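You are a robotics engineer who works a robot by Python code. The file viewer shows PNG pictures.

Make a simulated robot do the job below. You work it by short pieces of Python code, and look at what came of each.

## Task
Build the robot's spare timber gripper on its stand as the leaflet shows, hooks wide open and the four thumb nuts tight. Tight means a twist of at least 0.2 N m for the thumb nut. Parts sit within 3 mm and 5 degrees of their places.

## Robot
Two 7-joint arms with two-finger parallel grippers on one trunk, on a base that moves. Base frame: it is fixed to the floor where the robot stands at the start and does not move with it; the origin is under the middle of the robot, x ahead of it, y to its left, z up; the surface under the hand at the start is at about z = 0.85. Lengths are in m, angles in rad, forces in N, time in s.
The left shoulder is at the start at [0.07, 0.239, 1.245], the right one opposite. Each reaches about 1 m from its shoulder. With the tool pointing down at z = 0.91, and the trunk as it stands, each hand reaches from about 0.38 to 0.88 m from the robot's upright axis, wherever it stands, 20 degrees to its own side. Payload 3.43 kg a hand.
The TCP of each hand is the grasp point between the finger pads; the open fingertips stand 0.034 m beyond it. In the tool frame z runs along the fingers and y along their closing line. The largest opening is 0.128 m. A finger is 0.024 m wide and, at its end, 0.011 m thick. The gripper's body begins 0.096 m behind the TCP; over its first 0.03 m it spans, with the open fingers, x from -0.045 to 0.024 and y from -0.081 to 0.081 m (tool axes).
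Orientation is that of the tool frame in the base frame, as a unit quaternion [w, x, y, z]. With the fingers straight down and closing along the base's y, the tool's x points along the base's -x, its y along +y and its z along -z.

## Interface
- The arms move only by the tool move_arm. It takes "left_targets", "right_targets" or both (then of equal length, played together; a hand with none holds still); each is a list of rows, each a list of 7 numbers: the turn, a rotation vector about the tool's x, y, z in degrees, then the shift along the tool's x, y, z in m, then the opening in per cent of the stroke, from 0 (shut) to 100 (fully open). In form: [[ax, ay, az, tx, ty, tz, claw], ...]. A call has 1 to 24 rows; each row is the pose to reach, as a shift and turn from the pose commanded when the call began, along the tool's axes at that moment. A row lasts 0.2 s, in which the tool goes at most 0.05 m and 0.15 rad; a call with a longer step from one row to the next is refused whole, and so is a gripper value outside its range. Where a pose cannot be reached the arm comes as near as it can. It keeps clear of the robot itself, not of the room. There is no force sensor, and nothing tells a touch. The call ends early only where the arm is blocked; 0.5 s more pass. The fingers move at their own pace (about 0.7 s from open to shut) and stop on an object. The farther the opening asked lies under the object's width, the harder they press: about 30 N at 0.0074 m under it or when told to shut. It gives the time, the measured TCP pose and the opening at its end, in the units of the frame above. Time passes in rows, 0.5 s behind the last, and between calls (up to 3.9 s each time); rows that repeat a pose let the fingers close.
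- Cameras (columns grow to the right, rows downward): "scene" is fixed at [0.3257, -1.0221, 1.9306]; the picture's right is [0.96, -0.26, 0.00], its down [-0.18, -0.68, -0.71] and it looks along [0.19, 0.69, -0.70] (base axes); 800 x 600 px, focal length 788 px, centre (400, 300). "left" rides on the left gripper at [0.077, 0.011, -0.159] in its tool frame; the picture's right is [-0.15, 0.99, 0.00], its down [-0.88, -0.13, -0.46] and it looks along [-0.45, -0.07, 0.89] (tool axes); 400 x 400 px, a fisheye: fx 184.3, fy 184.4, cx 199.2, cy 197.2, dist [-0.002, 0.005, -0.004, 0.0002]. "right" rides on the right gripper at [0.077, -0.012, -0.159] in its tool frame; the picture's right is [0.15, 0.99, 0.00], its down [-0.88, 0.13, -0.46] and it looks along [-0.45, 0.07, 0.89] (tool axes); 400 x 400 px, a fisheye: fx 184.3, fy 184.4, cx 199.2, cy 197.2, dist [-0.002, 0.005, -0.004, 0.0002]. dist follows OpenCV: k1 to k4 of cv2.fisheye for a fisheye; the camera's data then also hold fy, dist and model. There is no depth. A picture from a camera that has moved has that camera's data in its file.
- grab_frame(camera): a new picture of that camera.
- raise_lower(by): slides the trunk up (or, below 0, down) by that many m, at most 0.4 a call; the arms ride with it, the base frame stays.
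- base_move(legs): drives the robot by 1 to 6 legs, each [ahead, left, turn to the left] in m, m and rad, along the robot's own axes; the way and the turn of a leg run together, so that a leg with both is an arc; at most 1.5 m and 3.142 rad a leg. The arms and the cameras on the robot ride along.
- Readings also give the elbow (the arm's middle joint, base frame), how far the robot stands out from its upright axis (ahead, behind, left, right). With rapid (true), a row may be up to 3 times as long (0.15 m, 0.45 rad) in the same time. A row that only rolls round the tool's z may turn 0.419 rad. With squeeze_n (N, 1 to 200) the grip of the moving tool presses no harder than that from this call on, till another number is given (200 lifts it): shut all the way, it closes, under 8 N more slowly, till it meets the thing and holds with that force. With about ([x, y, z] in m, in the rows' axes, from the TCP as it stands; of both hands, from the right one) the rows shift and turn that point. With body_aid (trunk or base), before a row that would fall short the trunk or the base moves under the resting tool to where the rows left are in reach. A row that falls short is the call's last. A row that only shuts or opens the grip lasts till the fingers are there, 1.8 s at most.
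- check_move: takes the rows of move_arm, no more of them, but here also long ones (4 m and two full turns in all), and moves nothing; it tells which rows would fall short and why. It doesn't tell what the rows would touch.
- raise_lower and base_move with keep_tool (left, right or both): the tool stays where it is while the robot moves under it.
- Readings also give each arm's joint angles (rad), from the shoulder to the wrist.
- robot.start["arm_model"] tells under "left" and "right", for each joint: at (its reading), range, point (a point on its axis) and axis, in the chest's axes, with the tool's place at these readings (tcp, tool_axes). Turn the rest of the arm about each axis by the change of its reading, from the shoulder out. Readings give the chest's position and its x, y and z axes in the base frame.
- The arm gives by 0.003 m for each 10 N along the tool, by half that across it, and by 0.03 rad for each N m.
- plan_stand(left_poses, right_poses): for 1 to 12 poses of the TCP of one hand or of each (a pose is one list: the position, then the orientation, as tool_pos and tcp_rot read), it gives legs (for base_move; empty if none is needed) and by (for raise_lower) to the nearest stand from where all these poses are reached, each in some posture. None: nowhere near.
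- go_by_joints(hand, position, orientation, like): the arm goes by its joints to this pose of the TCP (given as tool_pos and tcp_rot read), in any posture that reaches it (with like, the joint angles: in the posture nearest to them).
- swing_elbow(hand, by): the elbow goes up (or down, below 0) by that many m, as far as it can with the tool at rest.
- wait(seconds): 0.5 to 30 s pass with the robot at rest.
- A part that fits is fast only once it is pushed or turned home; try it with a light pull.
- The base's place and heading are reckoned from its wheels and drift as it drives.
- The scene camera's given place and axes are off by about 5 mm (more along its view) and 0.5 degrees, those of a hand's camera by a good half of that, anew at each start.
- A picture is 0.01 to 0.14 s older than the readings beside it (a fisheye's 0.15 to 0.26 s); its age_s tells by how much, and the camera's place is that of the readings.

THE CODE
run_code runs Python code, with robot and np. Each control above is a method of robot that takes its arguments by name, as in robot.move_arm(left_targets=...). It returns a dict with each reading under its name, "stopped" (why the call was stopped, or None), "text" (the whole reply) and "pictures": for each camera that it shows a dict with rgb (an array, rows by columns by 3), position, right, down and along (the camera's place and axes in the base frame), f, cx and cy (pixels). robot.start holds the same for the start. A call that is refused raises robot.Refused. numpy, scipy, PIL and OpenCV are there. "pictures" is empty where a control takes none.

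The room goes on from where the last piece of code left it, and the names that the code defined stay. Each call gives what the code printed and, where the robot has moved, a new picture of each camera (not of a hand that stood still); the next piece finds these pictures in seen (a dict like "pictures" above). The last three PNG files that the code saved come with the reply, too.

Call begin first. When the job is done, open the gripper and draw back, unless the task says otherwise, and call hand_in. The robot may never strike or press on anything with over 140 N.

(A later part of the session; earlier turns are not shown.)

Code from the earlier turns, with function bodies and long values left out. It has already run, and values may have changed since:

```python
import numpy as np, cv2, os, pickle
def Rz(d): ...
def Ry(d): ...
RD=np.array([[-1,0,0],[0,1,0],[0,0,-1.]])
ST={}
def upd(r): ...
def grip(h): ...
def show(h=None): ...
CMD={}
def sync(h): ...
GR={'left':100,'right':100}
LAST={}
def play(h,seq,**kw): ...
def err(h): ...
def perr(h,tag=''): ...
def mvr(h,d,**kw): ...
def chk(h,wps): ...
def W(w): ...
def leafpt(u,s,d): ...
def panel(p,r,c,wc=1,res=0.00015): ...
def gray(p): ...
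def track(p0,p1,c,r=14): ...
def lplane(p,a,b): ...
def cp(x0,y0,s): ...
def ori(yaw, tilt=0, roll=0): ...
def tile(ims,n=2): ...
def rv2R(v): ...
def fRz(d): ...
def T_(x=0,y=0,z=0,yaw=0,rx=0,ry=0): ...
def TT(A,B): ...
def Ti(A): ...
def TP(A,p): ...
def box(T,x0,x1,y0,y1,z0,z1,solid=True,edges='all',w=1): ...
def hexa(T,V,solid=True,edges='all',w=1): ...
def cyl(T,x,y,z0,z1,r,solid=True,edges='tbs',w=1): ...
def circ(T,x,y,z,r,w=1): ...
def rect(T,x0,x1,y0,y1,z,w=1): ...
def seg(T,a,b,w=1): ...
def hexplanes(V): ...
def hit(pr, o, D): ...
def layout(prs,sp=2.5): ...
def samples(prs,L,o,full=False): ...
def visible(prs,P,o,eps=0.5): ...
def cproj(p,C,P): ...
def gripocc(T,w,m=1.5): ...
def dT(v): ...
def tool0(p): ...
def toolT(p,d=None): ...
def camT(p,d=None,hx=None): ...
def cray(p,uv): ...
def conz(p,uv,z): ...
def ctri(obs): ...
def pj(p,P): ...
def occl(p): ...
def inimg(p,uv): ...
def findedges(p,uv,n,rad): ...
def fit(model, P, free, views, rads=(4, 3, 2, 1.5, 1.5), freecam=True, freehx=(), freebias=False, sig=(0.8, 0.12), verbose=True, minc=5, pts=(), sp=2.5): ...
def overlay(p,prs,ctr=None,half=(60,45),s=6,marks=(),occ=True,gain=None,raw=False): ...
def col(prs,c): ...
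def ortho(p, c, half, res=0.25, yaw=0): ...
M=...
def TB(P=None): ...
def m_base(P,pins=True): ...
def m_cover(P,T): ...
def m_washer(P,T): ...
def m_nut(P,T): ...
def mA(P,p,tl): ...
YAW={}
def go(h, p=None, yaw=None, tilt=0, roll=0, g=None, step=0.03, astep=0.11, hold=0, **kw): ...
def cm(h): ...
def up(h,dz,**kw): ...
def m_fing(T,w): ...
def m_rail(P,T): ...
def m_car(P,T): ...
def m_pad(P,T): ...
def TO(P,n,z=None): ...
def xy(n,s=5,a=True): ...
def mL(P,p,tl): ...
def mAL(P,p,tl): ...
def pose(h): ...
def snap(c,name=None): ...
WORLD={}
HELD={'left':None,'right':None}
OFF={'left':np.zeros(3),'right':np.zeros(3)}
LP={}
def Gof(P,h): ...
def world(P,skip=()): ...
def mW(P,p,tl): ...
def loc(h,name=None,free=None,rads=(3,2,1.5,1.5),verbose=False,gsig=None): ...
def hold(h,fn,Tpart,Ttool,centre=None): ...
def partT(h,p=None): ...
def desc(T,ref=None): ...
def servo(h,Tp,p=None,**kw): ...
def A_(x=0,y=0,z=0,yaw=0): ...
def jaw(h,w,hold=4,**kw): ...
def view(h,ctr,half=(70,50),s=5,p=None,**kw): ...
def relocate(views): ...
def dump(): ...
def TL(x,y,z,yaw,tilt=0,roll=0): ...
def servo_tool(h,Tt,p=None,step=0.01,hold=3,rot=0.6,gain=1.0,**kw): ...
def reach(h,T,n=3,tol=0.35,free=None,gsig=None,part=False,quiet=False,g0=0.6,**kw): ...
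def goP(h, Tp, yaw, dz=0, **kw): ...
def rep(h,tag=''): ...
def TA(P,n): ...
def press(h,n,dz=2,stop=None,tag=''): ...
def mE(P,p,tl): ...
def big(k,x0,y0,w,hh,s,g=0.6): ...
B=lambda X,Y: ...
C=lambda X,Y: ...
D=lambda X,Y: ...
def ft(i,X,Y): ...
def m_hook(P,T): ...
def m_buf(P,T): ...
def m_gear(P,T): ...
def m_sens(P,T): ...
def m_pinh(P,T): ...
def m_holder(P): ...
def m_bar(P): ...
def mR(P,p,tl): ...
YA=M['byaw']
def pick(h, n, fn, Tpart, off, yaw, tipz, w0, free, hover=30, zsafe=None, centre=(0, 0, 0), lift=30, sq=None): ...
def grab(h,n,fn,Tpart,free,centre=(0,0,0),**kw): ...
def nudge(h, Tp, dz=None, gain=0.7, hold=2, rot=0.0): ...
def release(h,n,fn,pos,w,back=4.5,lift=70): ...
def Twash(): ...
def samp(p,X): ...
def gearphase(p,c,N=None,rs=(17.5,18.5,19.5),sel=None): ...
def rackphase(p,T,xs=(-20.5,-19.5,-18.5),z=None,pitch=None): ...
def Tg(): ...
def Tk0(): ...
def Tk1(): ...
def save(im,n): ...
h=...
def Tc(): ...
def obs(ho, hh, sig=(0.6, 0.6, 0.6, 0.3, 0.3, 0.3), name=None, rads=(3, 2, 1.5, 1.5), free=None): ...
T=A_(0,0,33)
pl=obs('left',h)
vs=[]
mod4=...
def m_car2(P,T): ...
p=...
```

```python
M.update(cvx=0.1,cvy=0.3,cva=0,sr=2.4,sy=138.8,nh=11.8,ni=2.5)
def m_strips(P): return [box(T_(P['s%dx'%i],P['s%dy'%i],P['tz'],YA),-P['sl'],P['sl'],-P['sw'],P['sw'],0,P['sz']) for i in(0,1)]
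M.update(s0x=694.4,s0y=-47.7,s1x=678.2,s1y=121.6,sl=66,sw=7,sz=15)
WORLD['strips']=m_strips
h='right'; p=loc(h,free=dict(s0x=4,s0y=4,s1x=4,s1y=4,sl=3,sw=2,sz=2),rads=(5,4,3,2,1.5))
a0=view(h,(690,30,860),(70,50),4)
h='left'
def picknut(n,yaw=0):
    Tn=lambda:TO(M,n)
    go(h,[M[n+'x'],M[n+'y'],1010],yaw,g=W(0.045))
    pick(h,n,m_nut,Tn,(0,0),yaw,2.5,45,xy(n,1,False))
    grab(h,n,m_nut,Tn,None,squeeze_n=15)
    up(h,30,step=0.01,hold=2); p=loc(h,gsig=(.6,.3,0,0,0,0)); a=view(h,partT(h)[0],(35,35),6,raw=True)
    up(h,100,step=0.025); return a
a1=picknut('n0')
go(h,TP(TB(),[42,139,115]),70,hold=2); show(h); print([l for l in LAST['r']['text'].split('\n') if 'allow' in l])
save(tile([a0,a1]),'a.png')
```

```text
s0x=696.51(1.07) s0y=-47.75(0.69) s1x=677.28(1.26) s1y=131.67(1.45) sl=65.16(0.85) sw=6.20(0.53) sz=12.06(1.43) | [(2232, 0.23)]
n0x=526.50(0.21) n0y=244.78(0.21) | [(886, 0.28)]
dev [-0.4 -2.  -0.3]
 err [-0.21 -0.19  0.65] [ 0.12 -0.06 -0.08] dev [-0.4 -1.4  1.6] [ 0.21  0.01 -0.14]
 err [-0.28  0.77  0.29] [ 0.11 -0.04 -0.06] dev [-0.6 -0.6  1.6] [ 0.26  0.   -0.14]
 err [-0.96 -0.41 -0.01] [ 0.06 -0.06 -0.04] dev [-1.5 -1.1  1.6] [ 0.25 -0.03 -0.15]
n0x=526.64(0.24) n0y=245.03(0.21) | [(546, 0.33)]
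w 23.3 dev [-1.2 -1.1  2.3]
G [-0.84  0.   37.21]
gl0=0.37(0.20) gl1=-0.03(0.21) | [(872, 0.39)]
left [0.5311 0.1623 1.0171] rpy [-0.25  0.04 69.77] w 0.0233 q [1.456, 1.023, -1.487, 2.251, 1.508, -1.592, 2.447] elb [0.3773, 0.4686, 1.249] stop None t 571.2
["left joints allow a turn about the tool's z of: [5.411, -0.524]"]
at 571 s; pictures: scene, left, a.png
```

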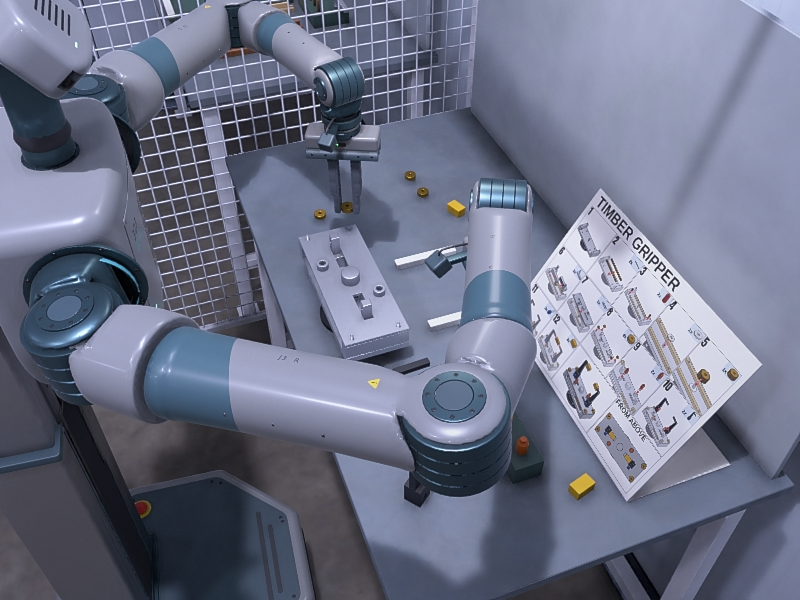

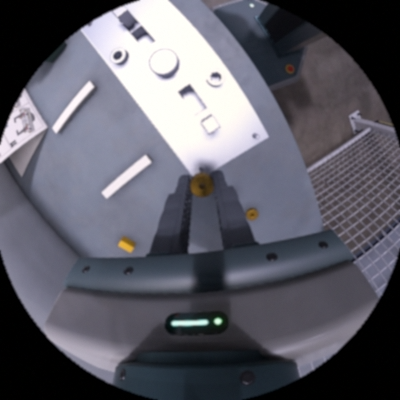

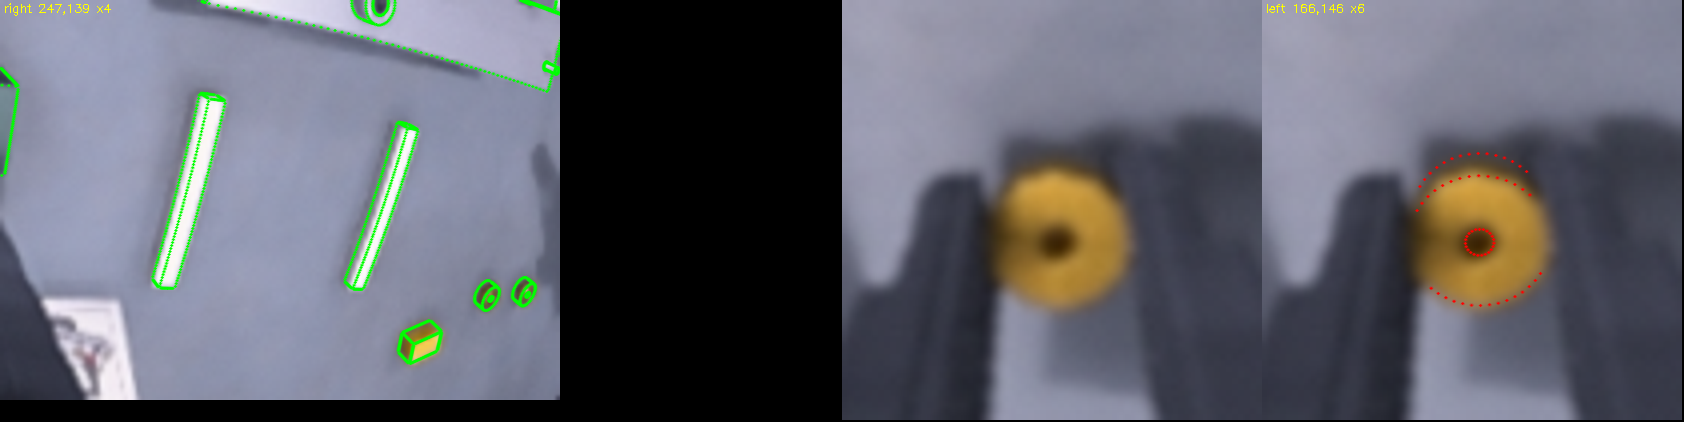

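```python
M.update(s0x=694.6,s0y=-47.7,s1x=677.5,s1y=129,sl=65,sw=6.5,sz=14)
def TN(sx,sy,z):
    T=partT(h); return (TP(TB(),[sx,sy,z]),fRz(np.degrees(np.arctan2(T[1][1,0],T[1][0,0]))))
sx,sy=42,138.8
go(h,TP(TB(),[sx,sy,95]),92,step=0.012,hold=3); p=loc(h,free=dict(s1y=3,s0y=1,s1x=1,s0x=1)); rep(h)
reach(h,TN(sx,sy,51),2,part=True); T=TN(sx,sy,44)
for dz in (-2,-1.5,-1,-1,-1,-1,-1,-1,-1):
    nudge(h,T,dz,gain=0.5); p=rep(h)
    if p['dev'][2]-OFF[h][2]>1.8: break
save(view(h,partT(h)[0],(60,50),6,raw=True),'a.png')
```

```text
s1y=128.78(0.24) s0y=-48.70(0.34) s1x=677.36(0.43) s0x=694.31(0.47) | [(739, 0.25)]
 part [ 42.13 138.47  58.67] rot [ 0.07  0.11 86.23] dev [ 0.2 -0.6  0.9] [-0.2   0.08 -0.32] w 23.3
 err [0.5  0.29 0.51] [-0.03  0.05 -0.05] dev [ 0.4 -0.3  1.7] [ 0.    0.1  -0.25]
 err [-0.74  0.05  0.16] [-0.11  0.11 -0.07] dev [-0.3 -0.3  1.8] [-0.09  0.17 -0.29]
 part [ 41.13 138.46  49.17] rot [ 0.12  0.17 86.14] dev [-0.8 -0.8  1.8] [-0.02  0.25 -0.31] w 23.3
 part [ 42.09 138.94  46.78] rot [ 0.03  0.25 86.16] dev [-0.3 -0.3  0.9] [-0.13  0.24 -0.29] w 23.3
 part [ 42.18 138.92  46.21] rot [-0.02  0.16 86.16] dev [-0.2 -0.3  1.3] [-0.1   0.15 -0.28] w 23.3
 part [ 41.91 138.69  45.32] rot [-0.01  0.14 86.15] dev [-0.4 -0.5  1.4] [-0.08  0.14 -0.3 ] w 23.3
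 part [ 41.81 138.47  44.5 ] rot [ 0.02  0.16 86.16] dev [-0.5 -0.8  1.6] [-0.07  0.18 -0.29] w 23.3
 part [ 41.87 138.86  43.5 ] rot [ 0.07  0.2  86.15] dev [-0.5 -0.6  1.6] [-0.07  0.23 -0.3 ] w 23.3
 part [ 41.7  138.97  42.23] rot [ 0.07  0.12 86.15] dev [-0.8 -0.5  1.3] [-0.02  0.18 -0.3 ] w 23.3
 part [ 41.93 138.93  41.09] rot [ 0.09  0.14 86.15] dev [-0.7 -0.4  1.2] [-0.02  0.22 -0.3 ] w 23.3
 part [ 41.97 138.87  40.92] rot [ 0.14  0.13 86.16] dev [-0.6 -0.4  2. ] [ 0.01  0.24 -0.29] w 23.3
at 581 s; pictures: scene, left, a.png
```

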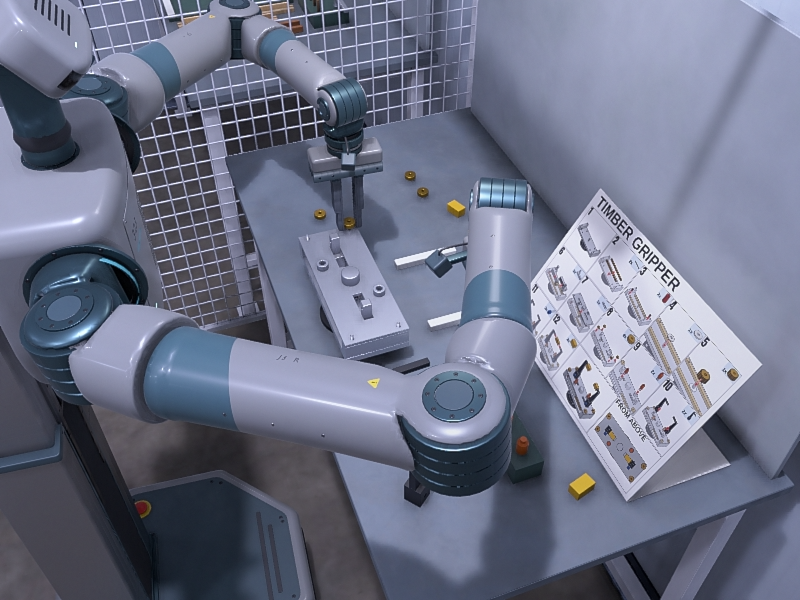

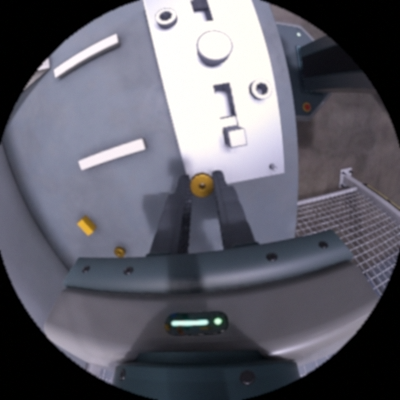

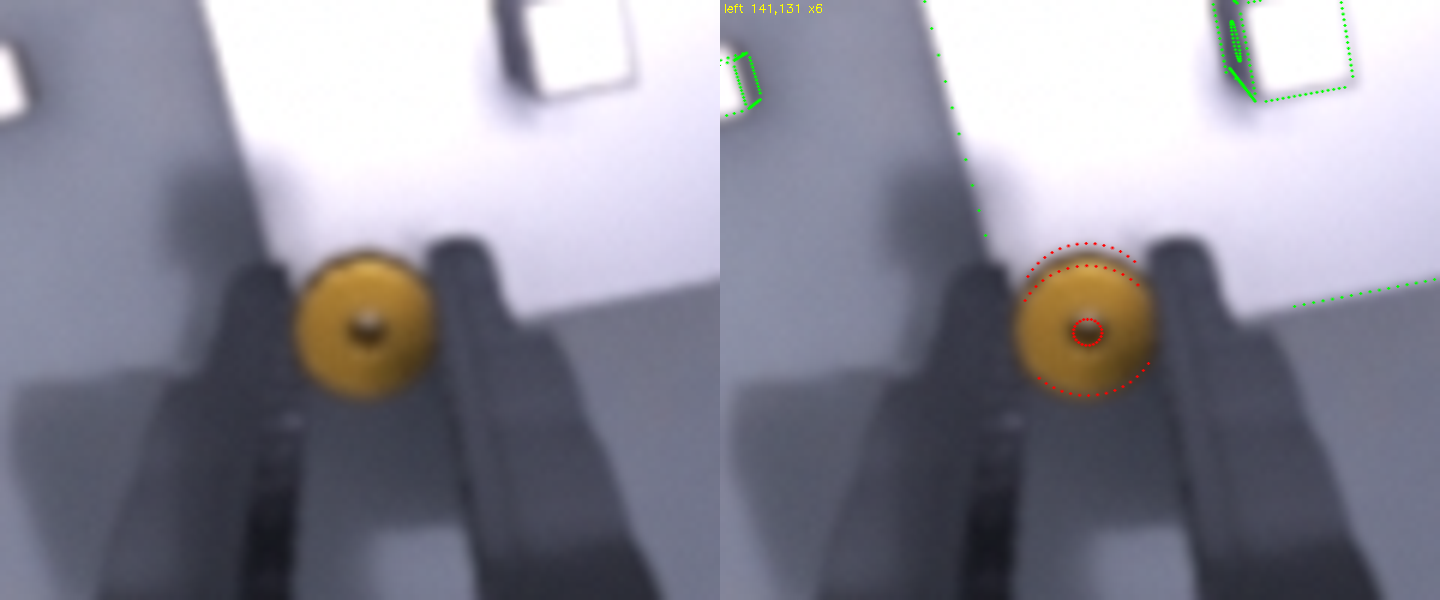

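```python
def roll(h,deg,g=None,dz=0,per=20,hold=2,**kw):
    # turn about the tool's z ; deg>0 = clockwise from above
    p0,R0=CMD[h]; g=GR[h] if g is None else g; n=int(np.ceil(abs(deg)/per))
    seq=[(p0+np.array([0,0,dz/1000*i/n]),R0@Rz(deg*i/n),g) for i in range(1,n+1)]; seq+=[seq[-1]]*hold
    ok=True; k=int(170/per)
    rows=[list(map(float,np.r_[0,0,deg*min(i,n)/n,R0.T@(seq[i-1][0]-p0),g])) for i in range(1,len(seq)+1)]
    if len(rows)>24: ok=play(h,seq,**kw)
    else:
        r=upd(robot.move_arm(**{h+'_targets':rows},**kw)); LAST['r']=r; GR[h]=g; CMD[h]=(seq[-1][0],seq[-1][1])
        if r['stopped'] or 'out of reach' in r['text']: print('STOP',r['stopped'],[l for l in r['text'].split('\n') if 'reach' in l]); ok=False
    YAW[h]-=deg; return ok
up(h,-1,hold=1); rep(h)
for i in range(4):
    roll(h,80); rep(h,'%d'%YAW[h]); print(ST['left_joint angles'][-1])
```

```text
part [ 41.66 139.25  39.6 ] rot [ 0.21  0.09 86.2 ] dev [-1.  -0.1  1.7] [ 0.08  0.26 -0.25] w 23.3
12 part [ 42.98 138.45  38.11] rot [-0.12  0.11  6.75] dev [ 0.  -0.3  0.2] [-0.01  0.35  0.3 ] w 23.3
1.428
-68 part [ 42.58 139.05  38.12] rot [ -0.51  -0.3  -73.66] dev [-0.2  0.9  0.2] [-0.22  0.2  -0.11] w 23.3
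0.026
-148 part [ 42.41 141.08  37.1 ] rot [  -0.12    0.01 -153.88] dev [-0.1  2.3 -0.8] [ 0.27  0.06 -0.33] w 23.3
-1.358
-228 part [ 41.79 139.32  36.99] rot [  0.26   0.1  126.65] dev [-0.6  0.  -0.9] [0.08 0.19 0.21] w 23.3
-2.751
at 587 s; pictures: scene, left
```

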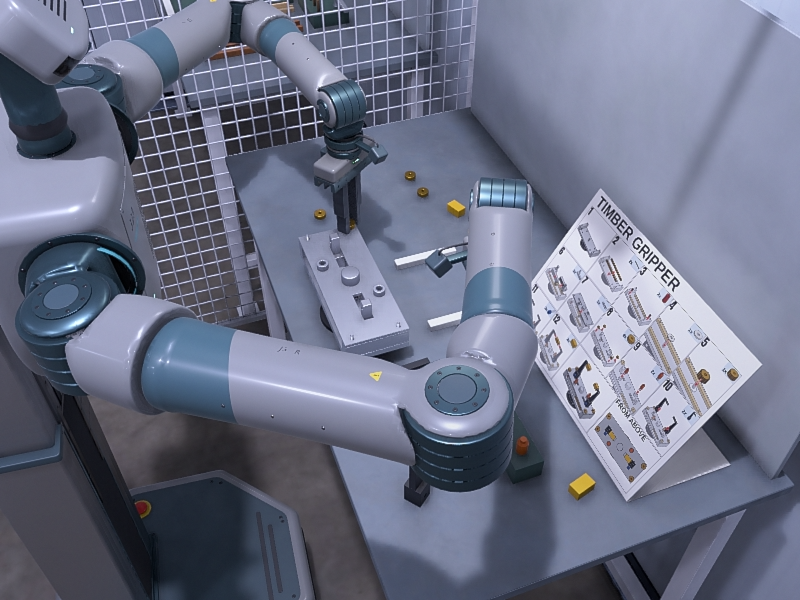

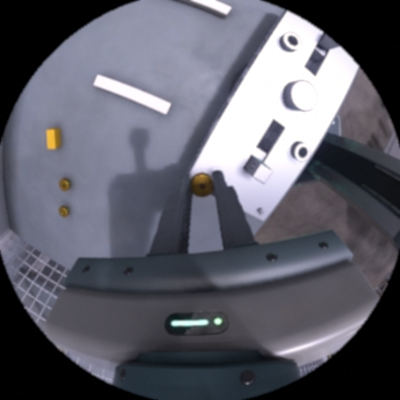

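```python
print(ST['chest position'])
for dz in (1.5,1.5,-3,-1.5,-1.5,-1.5):
    up(h,dz,hold=2); rep(h,'%+.1f'%dz); print('   ',np.round(pose(h)[0][2]*1000-M['bz']-37.2,1),ST['chest position'][2])
```

```text
[0.0637, -0.1163, 1.2908]
+1.5 part [ 41.84 139.17  37.29] rot [  0.11   0.15 126.34] dev [-0.6 -0.  -2.1] [-0.    0.1  -0.11] w 23.3
    36.8 1.2908
+1.5 part [ 41.82 139.18  37.23] rot [  0.06   0.22 126.33] dev [-0.6  0.  -3.7] [-0.07  0.08 -0.12] w 23.3
    36.9 1.2908
-3.0 part [ 41.82 139.17  37.3 ] rot [ -0.01   0.15 126.35] dev [-0.7 -0.  -0.6] [-0.04  0.01 -0.1 ] w 23.3
    36.9 1.291
-1.5 part [ 41.84 139.16  37.39] rot [  0.02   0.16 126.36] dev [-0.6 -0.   1. ] [-0.03  0.03 -0.09] w 23.3
    36.9 1.2909
-1.5 part [ 41.85 139.2   37.26] rot [ -0.02   0.2  126.35] dev [-0.6  0.   2.4] [-0.07  0.01 -0.1 ] w 23.3
    36.8 1.292
-1.5 part [ 41.89 139.05  37.39] rot [ -0.03   0.11 126.4 ] dev [-0.6 -0.1  4. ] [-0.01 -0.02 -0.05] w 23.3
    36.8 1.292
at 591 s; pictures: scene
```

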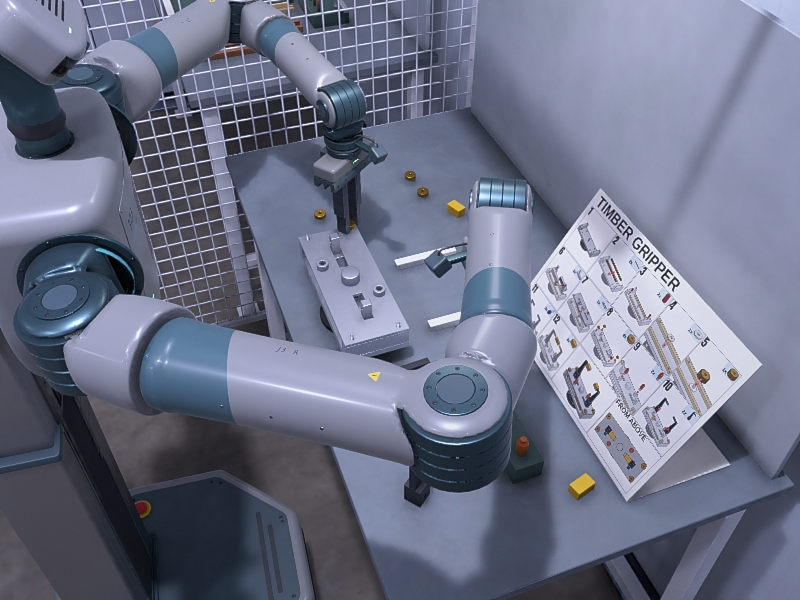

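```python
def tA(h,p=None): return TP(Ti(TB()),toolT(p or LP[h])[0])
def stroke(h,sx,sy,ztcp,y0,deg=320,parts=4,sq=15,dz=-0.8):
    jaw(h,36,3); HELD[h]=None
    roll(h,YAW[h]-y0,per=23,hold=1)
    p=loc(h); reach(h,TL(*TP(TB(),[sx,sy,ztcp]),y0),2,tol=0.5,quiet=True); d0=LP[h]['dev'].copy(); a0=LP[h]['adev'][2]
    w=jaw(h,0,6,squeeze_n=sq); p=loc(h); print('grip',round(w,1),np.round(tA(h),1),'dev',np.round(p['dev'],1),'yawdev %.2f'%p['adev'][2])
    up(h,dz,hold=1)
    for i in range(parts):
        roll(h,deg/parts); p=loc(h); print('  yaw',round(YAW[h]),np.round(tA(h),1),'dev',np.round(p['dev'],1),'lag %.2f'%p['adev'][2],'read %.2f'%np.degrees(err(h)[1][2]),'w',round(grip(h)*1000,1))
up(h,3,hold=1)
stroke(h,sx,sy,74.3,92)
```

```text
grip 23.6 [ 41.6 139.1  74. ] dev [-0.3 -0.   1.2] yawdev -0.08
  yaw 12 [ 41.8 139.   73.1] dev [-0.1 -0.1  1.1] lag 0.27 read -0.10 w 23.6
  yaw -68 [ 43.  139.3  73.6] dev [1.1 0.2 1.5] lag -0.28 read -0.39 w 23.6
  yaw -148 [ 42.6 140.5  73.5] dev [0.5 1.4 1.5] lag 0.26 read 0.00 w 23.6
  yaw -228 [ 42.2 140.1  72.9] dev [0.2 1.  0.8] lag 0.38 read 0.05 w 23.6
at 605 s; pictures: scene
```

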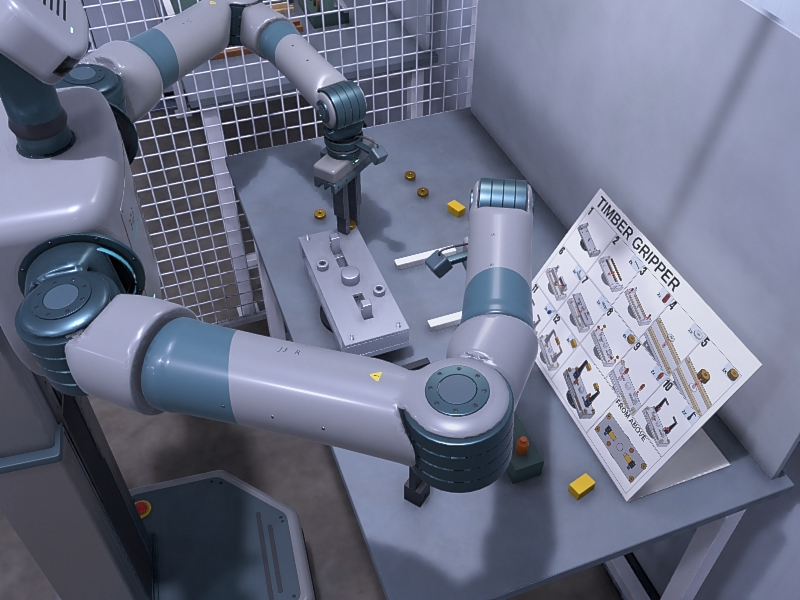

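```python
stroke(h,sx,sy,73.0,92)
stroke(h,sx,sy,72.1,92)
```

```text
grip 23.7 [ 41.6 138.3  73.2] dev [ 0.  -1.5  0.9] yawdev -0.11
  yaw 12 [ 41.3 139.3  72.7] dev [-0.4 -0.6  1.2] lag 0.22 read -0.32 w 23.7
  yaw -68 [ 41.7 139.8  72.9] dev [-0.   0.   1.4] lag -0.40 read -0.37 w 23.7
  yaw -148 [ 42.8 139.8  72.4] dev [1.1 0.1 1. ] lag 0.17 read -0.23 w 23.7
  yaw -228 [ 43.4 139.6  72.2] dev [ 1.7 -0.   0.8] lag -0.21 read -0.45 w 23.7
grip 23.4 [ 41.7 139.2  72.2] dev [0.1 0.2 1.6] yawdev -0.11
  yaw 12 [ 41.5 139.2  71.5] dev [-0.1  0.3  1.7] lag 0.30 read -0.03 w 23.4
  yaw -68 [ 42.7 139.2  72. ] dev [1.  0.3 2.2] lag -0.24 read -0.33 w 23.6
  yaw -148 [ 42.5 140.3  71.5] dev [0.8 1.5 1.6] lag 0.16 read 0.07 w 23.6
  yaw -228 [ 42.2 139.6  70.7] dev [0.6 0.7 0.8] lag 0.04 read -0.24 w 23.8
at 634 s; pictures: scene
```

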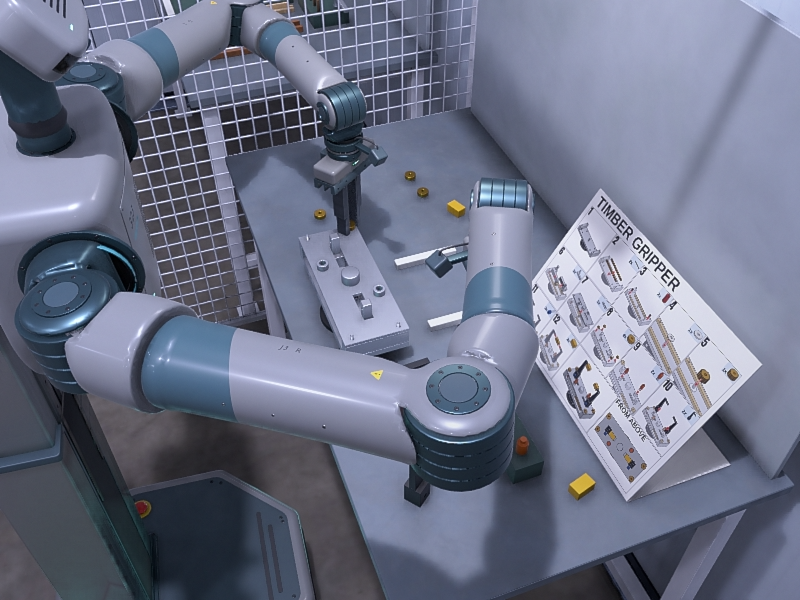

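```python
stroke(h,sx,sy,71.3,92,dz=-0.6)
stroke(h,sx,sy,70.8,92,dz=-0.5)
```

```text
grip 23.4 [ 41.7 138.8  71.7] dev [-1.3 -0.2  1.2] yawdev -0.13
  yaw 12 [ 42.  139.2  71.4] dev [-1.   0.2  1.5] lag 0.22 read 0.23 w 23.4
  yaw -68 [ 42.1 140.1  72. ] dev [-1.   1.1  2.1] lag 0.13 read -0.04 w 23.4
  yaw -148 [ 42.7 139.4  70.6] dev [-0.3  0.5  0.6] lag 0.92 read 0.58 w 23.7
  yaw -228 [ 43.4 138.3  71.2] dev [ 0.5 -0.5  1.3] lag 0.20 read 0.04 w 25.2
grip 25.1 [ 41.5 138.6  70.5] dev [-0.4 -0.   1.6] yawdev -0.09
  yaw 12 [ 41.8 139.2  68.4] dev [-0.3  0.5 -0.1] lag 0.00 read -0.13 w 25.0
  yaw -68 [ 42.4 137.9  69.7] dev [ 0.4 -0.6  1.3] lag -0.02 read -0.05 w 23.9
  yaw -148 [ 42.5 139.5  70. ] dev [0.4 0.9 1.6] lag -0.13 read -0.02 w 24.4
  yaw -228 [ 43.4 138.3  69.6] dev [ 1.4 -0.1  1.1] lag -0.09 read -0.22 w 25.1
at 662 s; pictures: scene
```

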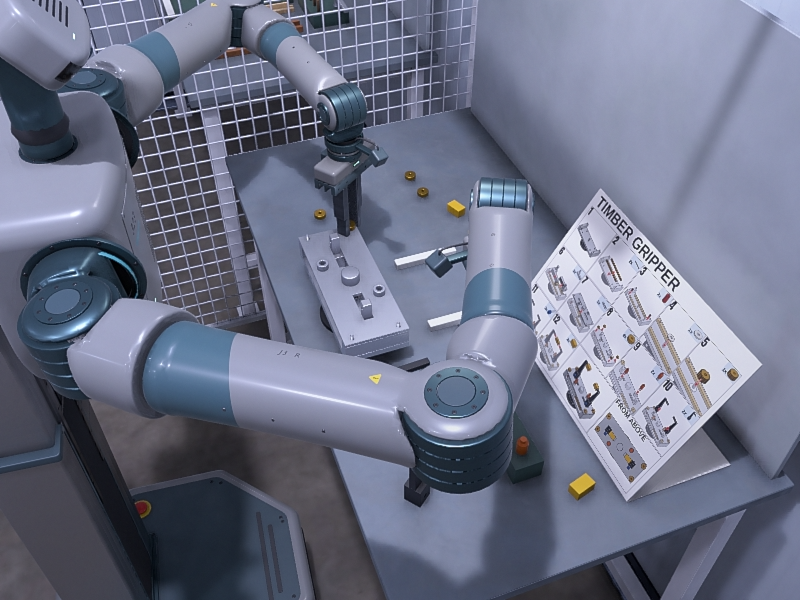

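```python
def yawof(p): R=toolT(p)[1]@RD.T; return np.degrees(np.arctan2(R[1,0],R[0,0]))
def torquetest(h,n=10,d=0.7,sq=None):
    out=[]
    for i in range(n):
        roll(h,d,hold=2,**({} if sq is None else dict(squeeze_n=sq))); p=loc(h); out.append((round(float(p['adev'][2]),2),round(grip(h)*1000,1)))
    print('lag,w',out); return max(o[0] for o in out)
jaw(h,36,3); roll(h,-200,per=23); p=loc(h); reach(h,TL(*TP(TB(),[sx,sy,70.5]),YAW[h]),2,tol=0.5,quiet=True)
print('free'); torquetest(h,4)
print(jaw(h,0,6)); torquetest(h,14,1.0)
jaw(h,36,3); p=loc(h); print('after opening',p['adev'])
```

```text
free
lag,w [(0.12, 36.3), (0.2, 36.3), (-0.13, 36.3), (0.05, 36.3)]
24.6
lag,w [(0.41, 24.8), (0.45, 24.8), (0.47, 24.9), (0.48, 24.9), (0.48, 24.8), (0.41, 24.8), (0.4, 24.9), (0.39, 24.9), (0.39, 24.7), (0.37, 24.7), (0.23, 24.7), (0.36, 25.1), (0.39, 25.1), (0.12, 25.1)]
after opening [0.3643 0.1817 0.0951]
at 684 s; pictures: scene, left
```

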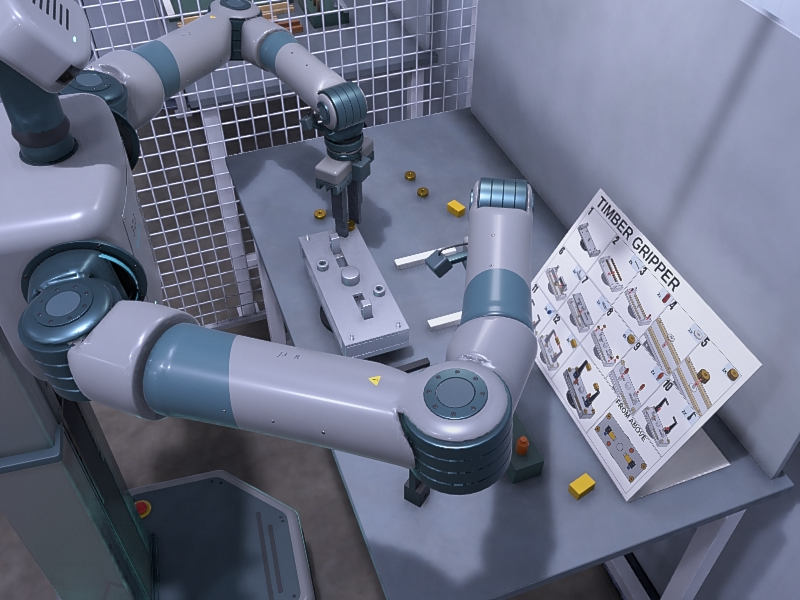

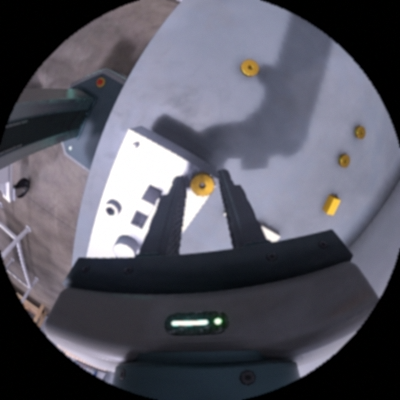

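```python
print(jaw(h,0,6,squeeze_n=20)); m=torquetest(h,20,3.0)
jaw(h,36,3); print('free'); torquetest(h,4,3.0); print('peak Nm',np.radians(m-0.06)/0.03)
```

```text
25.1
lag,w [(0.34, 25.1), (0.38, 25.1), (0.29, 24.8), (0.39, 24.5), (0.32, 24.6), (-0.17, 24.2), (0.12, 23.8), (-0.05, 23.3), (0.71, 23.3), (0.75, 23.3), (0.7, 23.3), (0.58, 23.3), (0.8, 23.3), (0.6, 23.3), (0.58, 23.3), (0.6, 23.9), (0.59, 24.3), (0.45, 24.4), (0.47, 24.6), (0.39, 25.1)]
free
lag,w [(0.06, 35.9), (0.06, 35.9), (0.06, 35.9), (0.04, 35.9)]
peak Nm 0.43051454882526796
at 704 s; pictures: scene, left
```

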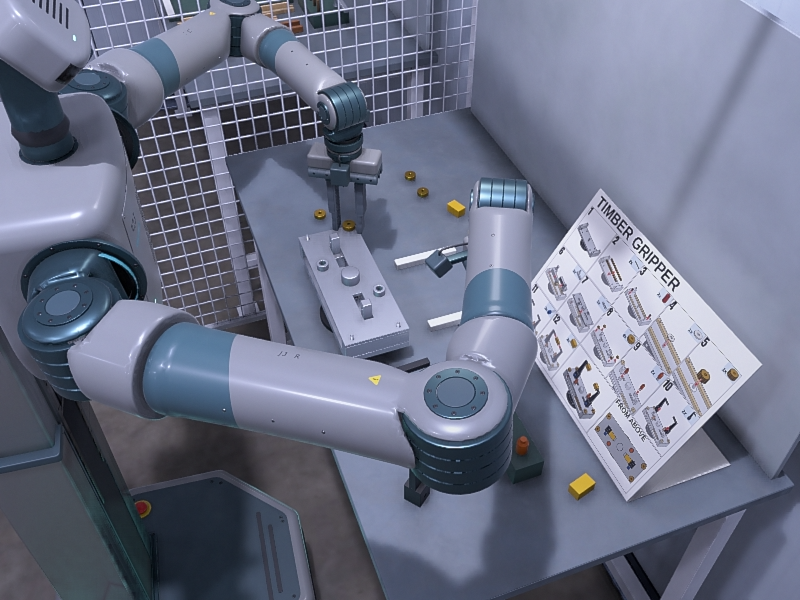

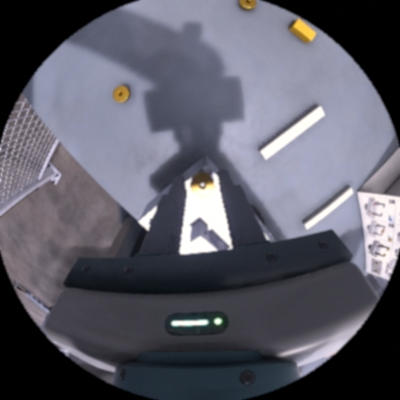

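```python
up(h,75,step=0.015)
M.update(n0x=42,n0y=138.8,n0z=33.3,n0a=0); WORLD['n0']=lambda P:m_nut(P,TA(P,'n0'))
go('right',[660,-400,1060],0)
go(h,[560,250,1030],0)
r=upd(robot.raise_lower(by=0.07)); upd(robot.wait(seconds=0.5))
for hh in CMD: CMD[hh]=(CMD[hh][0]+[0,0,0.07],CMD[hh][1]); perr(hh)
print(ST['chest position'])
def startnut(n,sx,sy):
    a1=picknut(n)
    go(h,[560,200,1030],0); go(h,TP(TB(),[sx,sy,120]),0,hold=1)
    y0=round(np.degrees(2.83-ST['left_joint angles'][-1])); go(h,TP(TB(),[sx,sy,120]),y0); go(h,TP(TB(),[sx,sy,95]),step=0.012,hold=3); show(h); rep(h)
    reach(h,TN(sx,sy,51),2,part=True); T=TN(sx,sy,44)
    for dz in (-2,-1.5,-1.5,-1.5,-1.5,-1.5,-1.5,-1,-1,-1,-1):
        nudge(h,T,dz,gain=0.5); p=rep(h)
        if p['dev'][2]-OFF[h][2]>1.5: break
    save(tile([a1,view(h,partT(h)[0],(35,35),6,raw=True)]),'a.png'); return y0
sx,sy=-42,-138.8
y0=startnut('n1',sx,sy)
```

```text
left pos [0.5601 0.2512 1.1001] dev mm [0.1 1.2 0.1] deg [-0.11  0.11 -0.26] w 0.0359
 right pos [ 0.658  -0.4001  1.1299] dev mm [-2.  -0.1 -0.1] deg [-0.   -0.23 -0.14] w 0.0506
[0.064, -0.1176, 1.3531]
n1x=497.38(0.34) n1y=317.06(0.39) | [(602, 0.29)]
dev [-0.1 -0.1  0.5]
 err [-0.92  0.47  0.02] [-0.18  0.15 -0.23] dev [-0.6  0.2  0.7] [-0.15  0.21 -0.38]
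 err [-0.27 -0.11  0.28] [-0.16  0.18 -0.24] dev [-0.5 -0.1  1. ] [-0.2   0.3  -0.48]
n1x=497.70(0.38) n1y=316.72(0.44) | [(270, 0.29)]
w 25.2 dev [-0.6 -0.1  0.4]
G [-0.5   0.   36.28]
gl0=0.13(0.19) gl1=-0.10(0.19) | [(525, 0.31)]
left [ 0.4735 -0.1207  0.9967] rpy [ 0.21  0.15 56.02] w 0.0252 q [1.136, 0.291, -1.491, 2.133, 1.189, -1.747, 2.772] elb [0.5137, 0.2141, 1.1882] stop None t 733.3
 part [ -42.91 -136.97   59.63] rot [ 0.01  0.52 50.32] dev [-1.2  1.5  0.9] [-0.03  0.35  0.05] w 25.2
 err [0.83 0.34 0.36] [-0.27 -0.07 -0.01] dev [-0.   1.4  1.2] [-0.31  0.14 -0.13]
 err [-0.02 -0.63  0.67] [ 0.24 -0.08 -0.01] dev [-0.2  0.6  1.8] [ 0.1   0.1  -0.14]
 part [ -41.71 -139.06   49.65] rot [ 0.19 -0.23 50.31] dev [0.1 0.6 1.8] [ 0.13  0.08 -0.14] w 25.2
 part [ -42.8  -139.26   47.77] rot [ 0.22 -0.25 50.32] dev [-0.8  0.2  1.4] [ 0.16  0.08 -0.13] w 25.2
 part [ -41.66 -138.75   46.48] rot [ 0.2  -0.21 50.32] dev [-0.1  0.6  1.6] [ 0.13  0.11 -0.12] w 25.2
 part [ -42.05 -138.78   44.39] rot [ 0.21 -0.22 50.31] dev [-0.3  0.5  1. ] [ 0.14  0.1  -0.14] w 25.2
 part [ -42.17 -138.38   43.52] rot [ 0.18 -0.24 50.35] dev [-0.5  0.9  1.6] [ 0.12  0.08 -0.09] w 25.2
 part [ -42.18 -139.07   41.51] rot [ 0.2  -0.26 50.38] dev [-0.6  0.4  1.1] [ 0.15  0.06 -0.07] w 25.2
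 part [ -42.42 -138.96   41.36] rot [ 0.21 -0.26 50.36] dev [-0.9  0.4  2.5] [ 0.15  0.07 -0.09] w 25.2
 part [ -42.1  -139.05   40.66] rot [ 0.28 -0.29 50.36] dev [-0.7  0.2  2.8] [ 0.23  0.08 -0.09] w 25.1
at 741 s; pictures: scene, right, left, a.png
```

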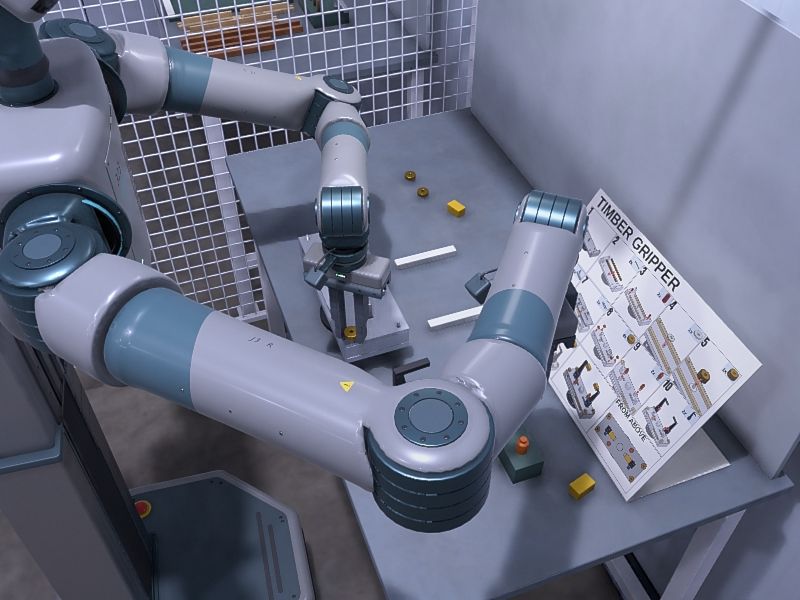

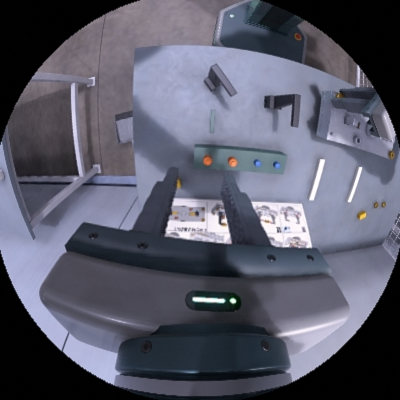

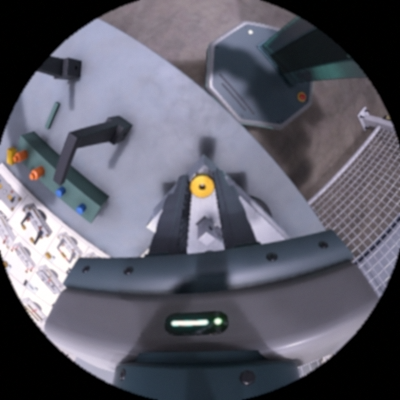

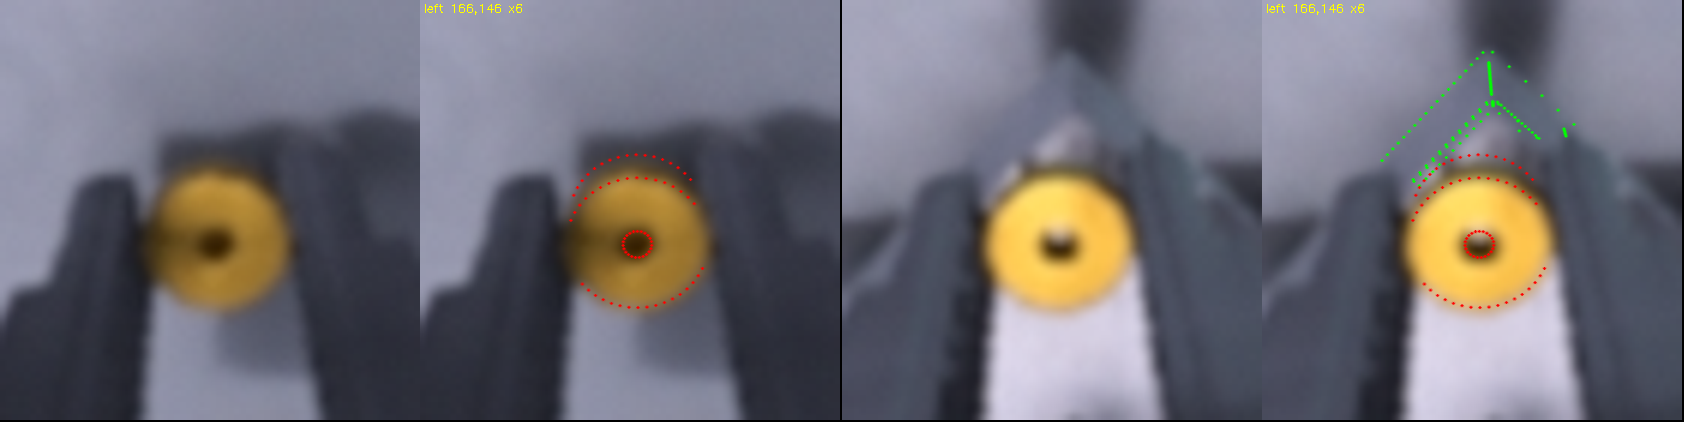

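```python
def firstturn():
    up(h,-0.6,hold=1)
    for i in range(2): roll(h,160); rep(h,'%d'%YAW[h])
    z0=tA(h)[2]; d0=LP[h]['dev'][2]; up(h,d0-OFF[h][2]+3,hold=2); rep(h,'pull'); z1=tA(h)[2]; up(h,-3,hold=2); rep(h)
    return z1-z0<1.3
def stroke2(h,sx,sy,ztcp,y0,deg=320,parts=4,sq=15,dz=-0.7):
    jaw(h,36,3); HELD[h]=None
    roll(h,YAW[h]-y0,per=23,hold=1)
    p=loc(h); reach(h,TL(*TP(TB(),[sx,sy,ztcp]),y0),2,tol=0.5,quiet=True)
    ws=[jaw(h,0,6,squeeze_n=sq)]; p=loc(h); zs=[tA(h)[2]]; lag=[]
    up(h,dz,hold=1); slip=False
    for i in range(parts):
        if not roll(h,deg/parts): return None
        p=loc(h); ws.append(grip(h)*1000); zs.append(tA(h)[2]); lag.append(p['adev'][2])
        if ws[-1]-min(ws)>0.75: slip=True; break
    print('z',np.round(zs,1),'w',np.round(ws,1),'lag',np.round(lag,2),'xy',np.round(tA(h)[:2],1),'slip' if slip else '')
    return slip
def tighten(sx,sy,y0):
    jaw(h,36,3); roll(h,YAW[h]-(y0-100),per=23); p=loc(h); reach(h,TL(*TP(TB(),[sx,sy,70.5]),YAW[h]),2,tol=0.5,quiet=True)
    jaw(h,0,6,squeeze_n=20); roll(h,90,per=6); m=torquetest(h,17,3.0)
    jaw(h,36,3); out=[]
    for i in range(3): roll(h,3.0); out.append(loc(h)['adev'][2])
    print('free',np.round(out,2),'peak Nm %.2f'%(np.radians(m-np.mean(out))/0.03))
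def rundown(sx,sy,y0):
    z=74.0
    for k in range(9):
        s=stroke2(h,sx,sy,max(z,70.7),y0); z-=0.9
        if s is None: return False
        if s: return True
    return False
if firstturn():
    if rundown(sx,sy,y0): tighten(sx,sy,y0)
```

```text
-104 part [ -42.53 -137.15   38.2 ] rot [   0.84    0.57 -109.78] dev [-0.9  2.6  0.9] [ 0.25  0.06 -0.23] w 25.1
-264 part [ -40.93 -138.08   38.61] rot [-0.19 -0.47 90.57] dev [0.5 1.2 1.3] [ 0.08 -0.06  0.12] w 25.1
pull part [ -42.12 -138.75   38.27] rot [ 0.01 -0.34 90.35] dev [-0.5  0.4 -2.2] [ 0.11  0.16 -0.1 ] w 25.2
 part [ -41.98 -139.     38.61] rot [-0.01 -0.29 90.34] dev [-0.3  0.2  1.1] [ 0.06  0.17 -0.11] w 25.1
z [74.6 73.7 74.3 72.8 72.7] w [24.7 24.8 24.8 24.7 24.5] lag [0.06 0.39 0.51 0.32] xy [ -41.3 -137.8] 
z [73.2 72.6 71.8 71.8 70.5] w [23.7 23.7 23.5 23.5 23.5] lag [ 0.05 -0.29  0.59 -0.45] xy [ -42.1 -138.5] 
z [71.9 71.  71.2 70.  70.4] w [23.5 23.6 23.6 23.6 23.6] lag [-0.16  0.1   0.12  0.04] xy [ -41.9 -139.1] 
z [71.7 70.9 71.4 69.1 70.8] w [23.4 23.4 23.4 24.1 25.1] lag [-0.1   0.12 -0.18  0.05] xy [ -42.2 -139.2] slip
lag,w [(0.77, 23.5), (0.76, 23.5), (0.32, 23.7), (0.83, 23.7), (0.81, 24.2), (0.81, 24.5), (0.18, 24.9), (0.5, 24.6), (0.62, 25.2), (0.48, 25.2), (0.43, 25.2), (0.25, 25.2), (0.49, 24.9), (0.43, 24.7), (0.16, 24.4), (0.51, 24.1), (-0.06, 23.5)]
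free [-0.02  0.22  0.38] peak Nm 0.37
at 834 s; pictures: scene, left
```

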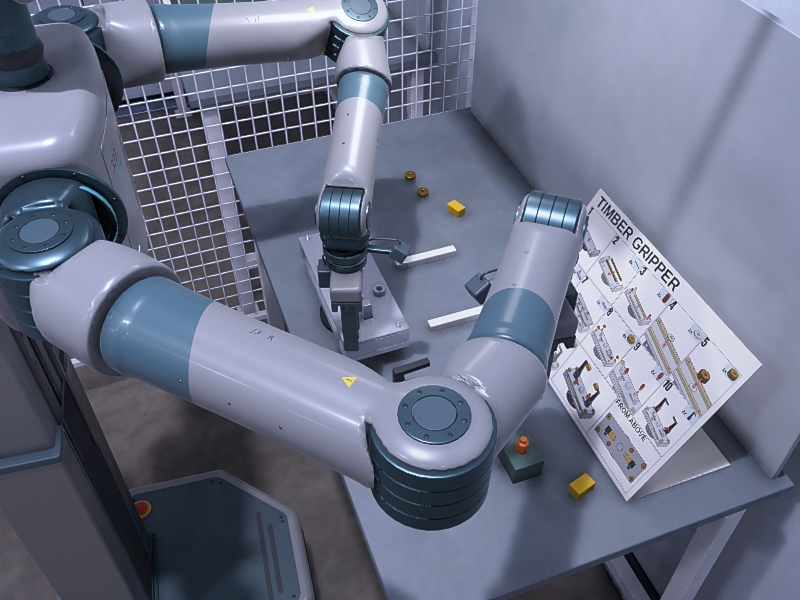

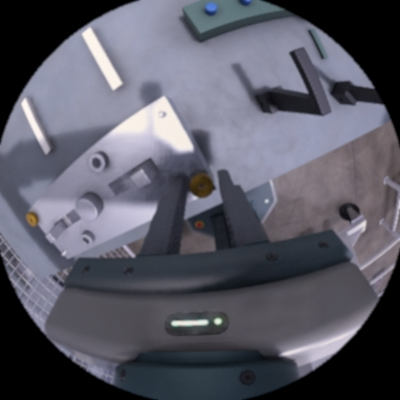

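```python
def nutdone(n,sx,sy):
    up(h,80,step=0.015); M.update({n+'x':sx,n+'y':sy,n+'z':33.3,n+'a':0}); WORLD[n]=lambda P:m_nut(P,TA(P,n))
    go(h,[560,100,1040],0); dump()
nutdone('n1',sx,sy)
sx,sy=-42,138.8
y0=startnut('n2',sx,sy)
```

```text
n2x=732.25(0.26) n2y=335.28(0.25) | [(330, 0.22)]
dev [ 0.3 -0.3  0.2]
 err [ 0.02 -1.08 -0.54] [-0.06 -0.11 -0.16] dev [ 0.4 -0.7  0.3] [ 0.01 -0.07 -0.21]
 err [ 0.73 -0.21  1.09] [-0.14 -0.06 -0.19] dev [ 1.1 -0.5  1.6] [-0.1  -0.07 -0.3 ]
 err [ 0.15  0.2  -0.11] [-0.05 -0.19 -0.15] dev [ 1.2 -0.3  1.3] [-0.06 -0.22 -0.34]
n2x=732.52(0.30) n2y=335.56(0.27) | [(309, 0.41)]
w 23.3 dev [ 1.6 -0.3  1.3]
G [ 0.26  0.   36.41]
gl0=-0.15(0.20) gl1=-0.11(0.21) | [(312, 0.27)]
left [0.4474 0.154  0.9981] rpy [ 0.15  0.18 78.94] w 0.0233 q [1.318, 1.044, -1.796, 2.403, 1.148, -1.372, 2.798] elb [0.3606, 0.4754, 1.3142] stop None t 865.7
 part [-42.32 138.95  59.24] rot [ 0.15  0.26 73.4 ] dev [-0.3  0.4  0.7] [-0.22  0.2   0.09] w 23.3
 err [ 0.19  0.48 -1.54] [-0.05  0.04 -0.1 ] dev [ 0.4  0.6 -0.6] [-0.15  0.11 -0.17]
 err [-0.69 -0.21 -0.75] [-0.17 -0.09 -0.06] dev [-0.3  0.4 -1.1] [-0.29 -0.01 -0.17]
 part [-42.33 139.2   49.49] rot [-0.2   0.06 73.28] dev [-0.3  0.9  0.1] [-0.29 -0.   -0.24] w 23.3
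 part [-41.55 138.52  47.06] rot [-0.19 -0.01 73.32] dev [ 0.3  0.4 -0.8] [-0.24 -0.05 -0.2 ] w 23.3
 part [-42.24 138.91  46.17] rot [-0.21 -0.02 73.28] dev [-0.2  0.6 -0.2] [-0.24 -0.06 -0.24] w 23.3
 part [-43.02 138.33  44.56] rot [-0.18  0.02 73.33] dev [-1.  -0.  -0.3] [-0.25 -0.02 -0.19] w 23.3
 part [-41.95 138.11  43.49] rot [-0.21  0.03 73.36] dev [-0.4 -0.4  0.1] [-0.28 -0.03 -0.17] w 23.3
 part [-41.23 138.76  42.55] rot [-0.24 -0.06 73.35] dev [ 0.2 -0.   0.7] [-0.24 -0.11 -0.17] w 23.3
 part [-41.83 138.81  41.45] rot [-0.22 -0.03 73.35] dev [ 0.  -0.   1.1] [-0.25 -0.08 -0.17] w 23.3
 part [-42.35 139.14  39.28] rot [-0.24 -0.01 73.37] dev [-0.4  0.3 -0.1] [-0.27 -0.08 -0.15] w 23.3
 part [-41.96 139.31  38.27] rot [-0.17 -0.15 73.32] dev [-0.3  0.6 -0.1] [-0.15 -0.13 -0.2 ] w 23.3
 part [-41.91 139.27  38.23] rot [-0.22 -0.08 73.26] dev [-0.2  0.8  0.9] [-0.22 -0.11 -0.26] w 23.3
 part [-41.91 139.32  38.19] rot [-0.2  -0.09 73.28] dev [-0.2  1.1  1.8] [-0.19 -0.11 -0.24] w 23.3
at 875 s; pictures: scene, left, a.png
```

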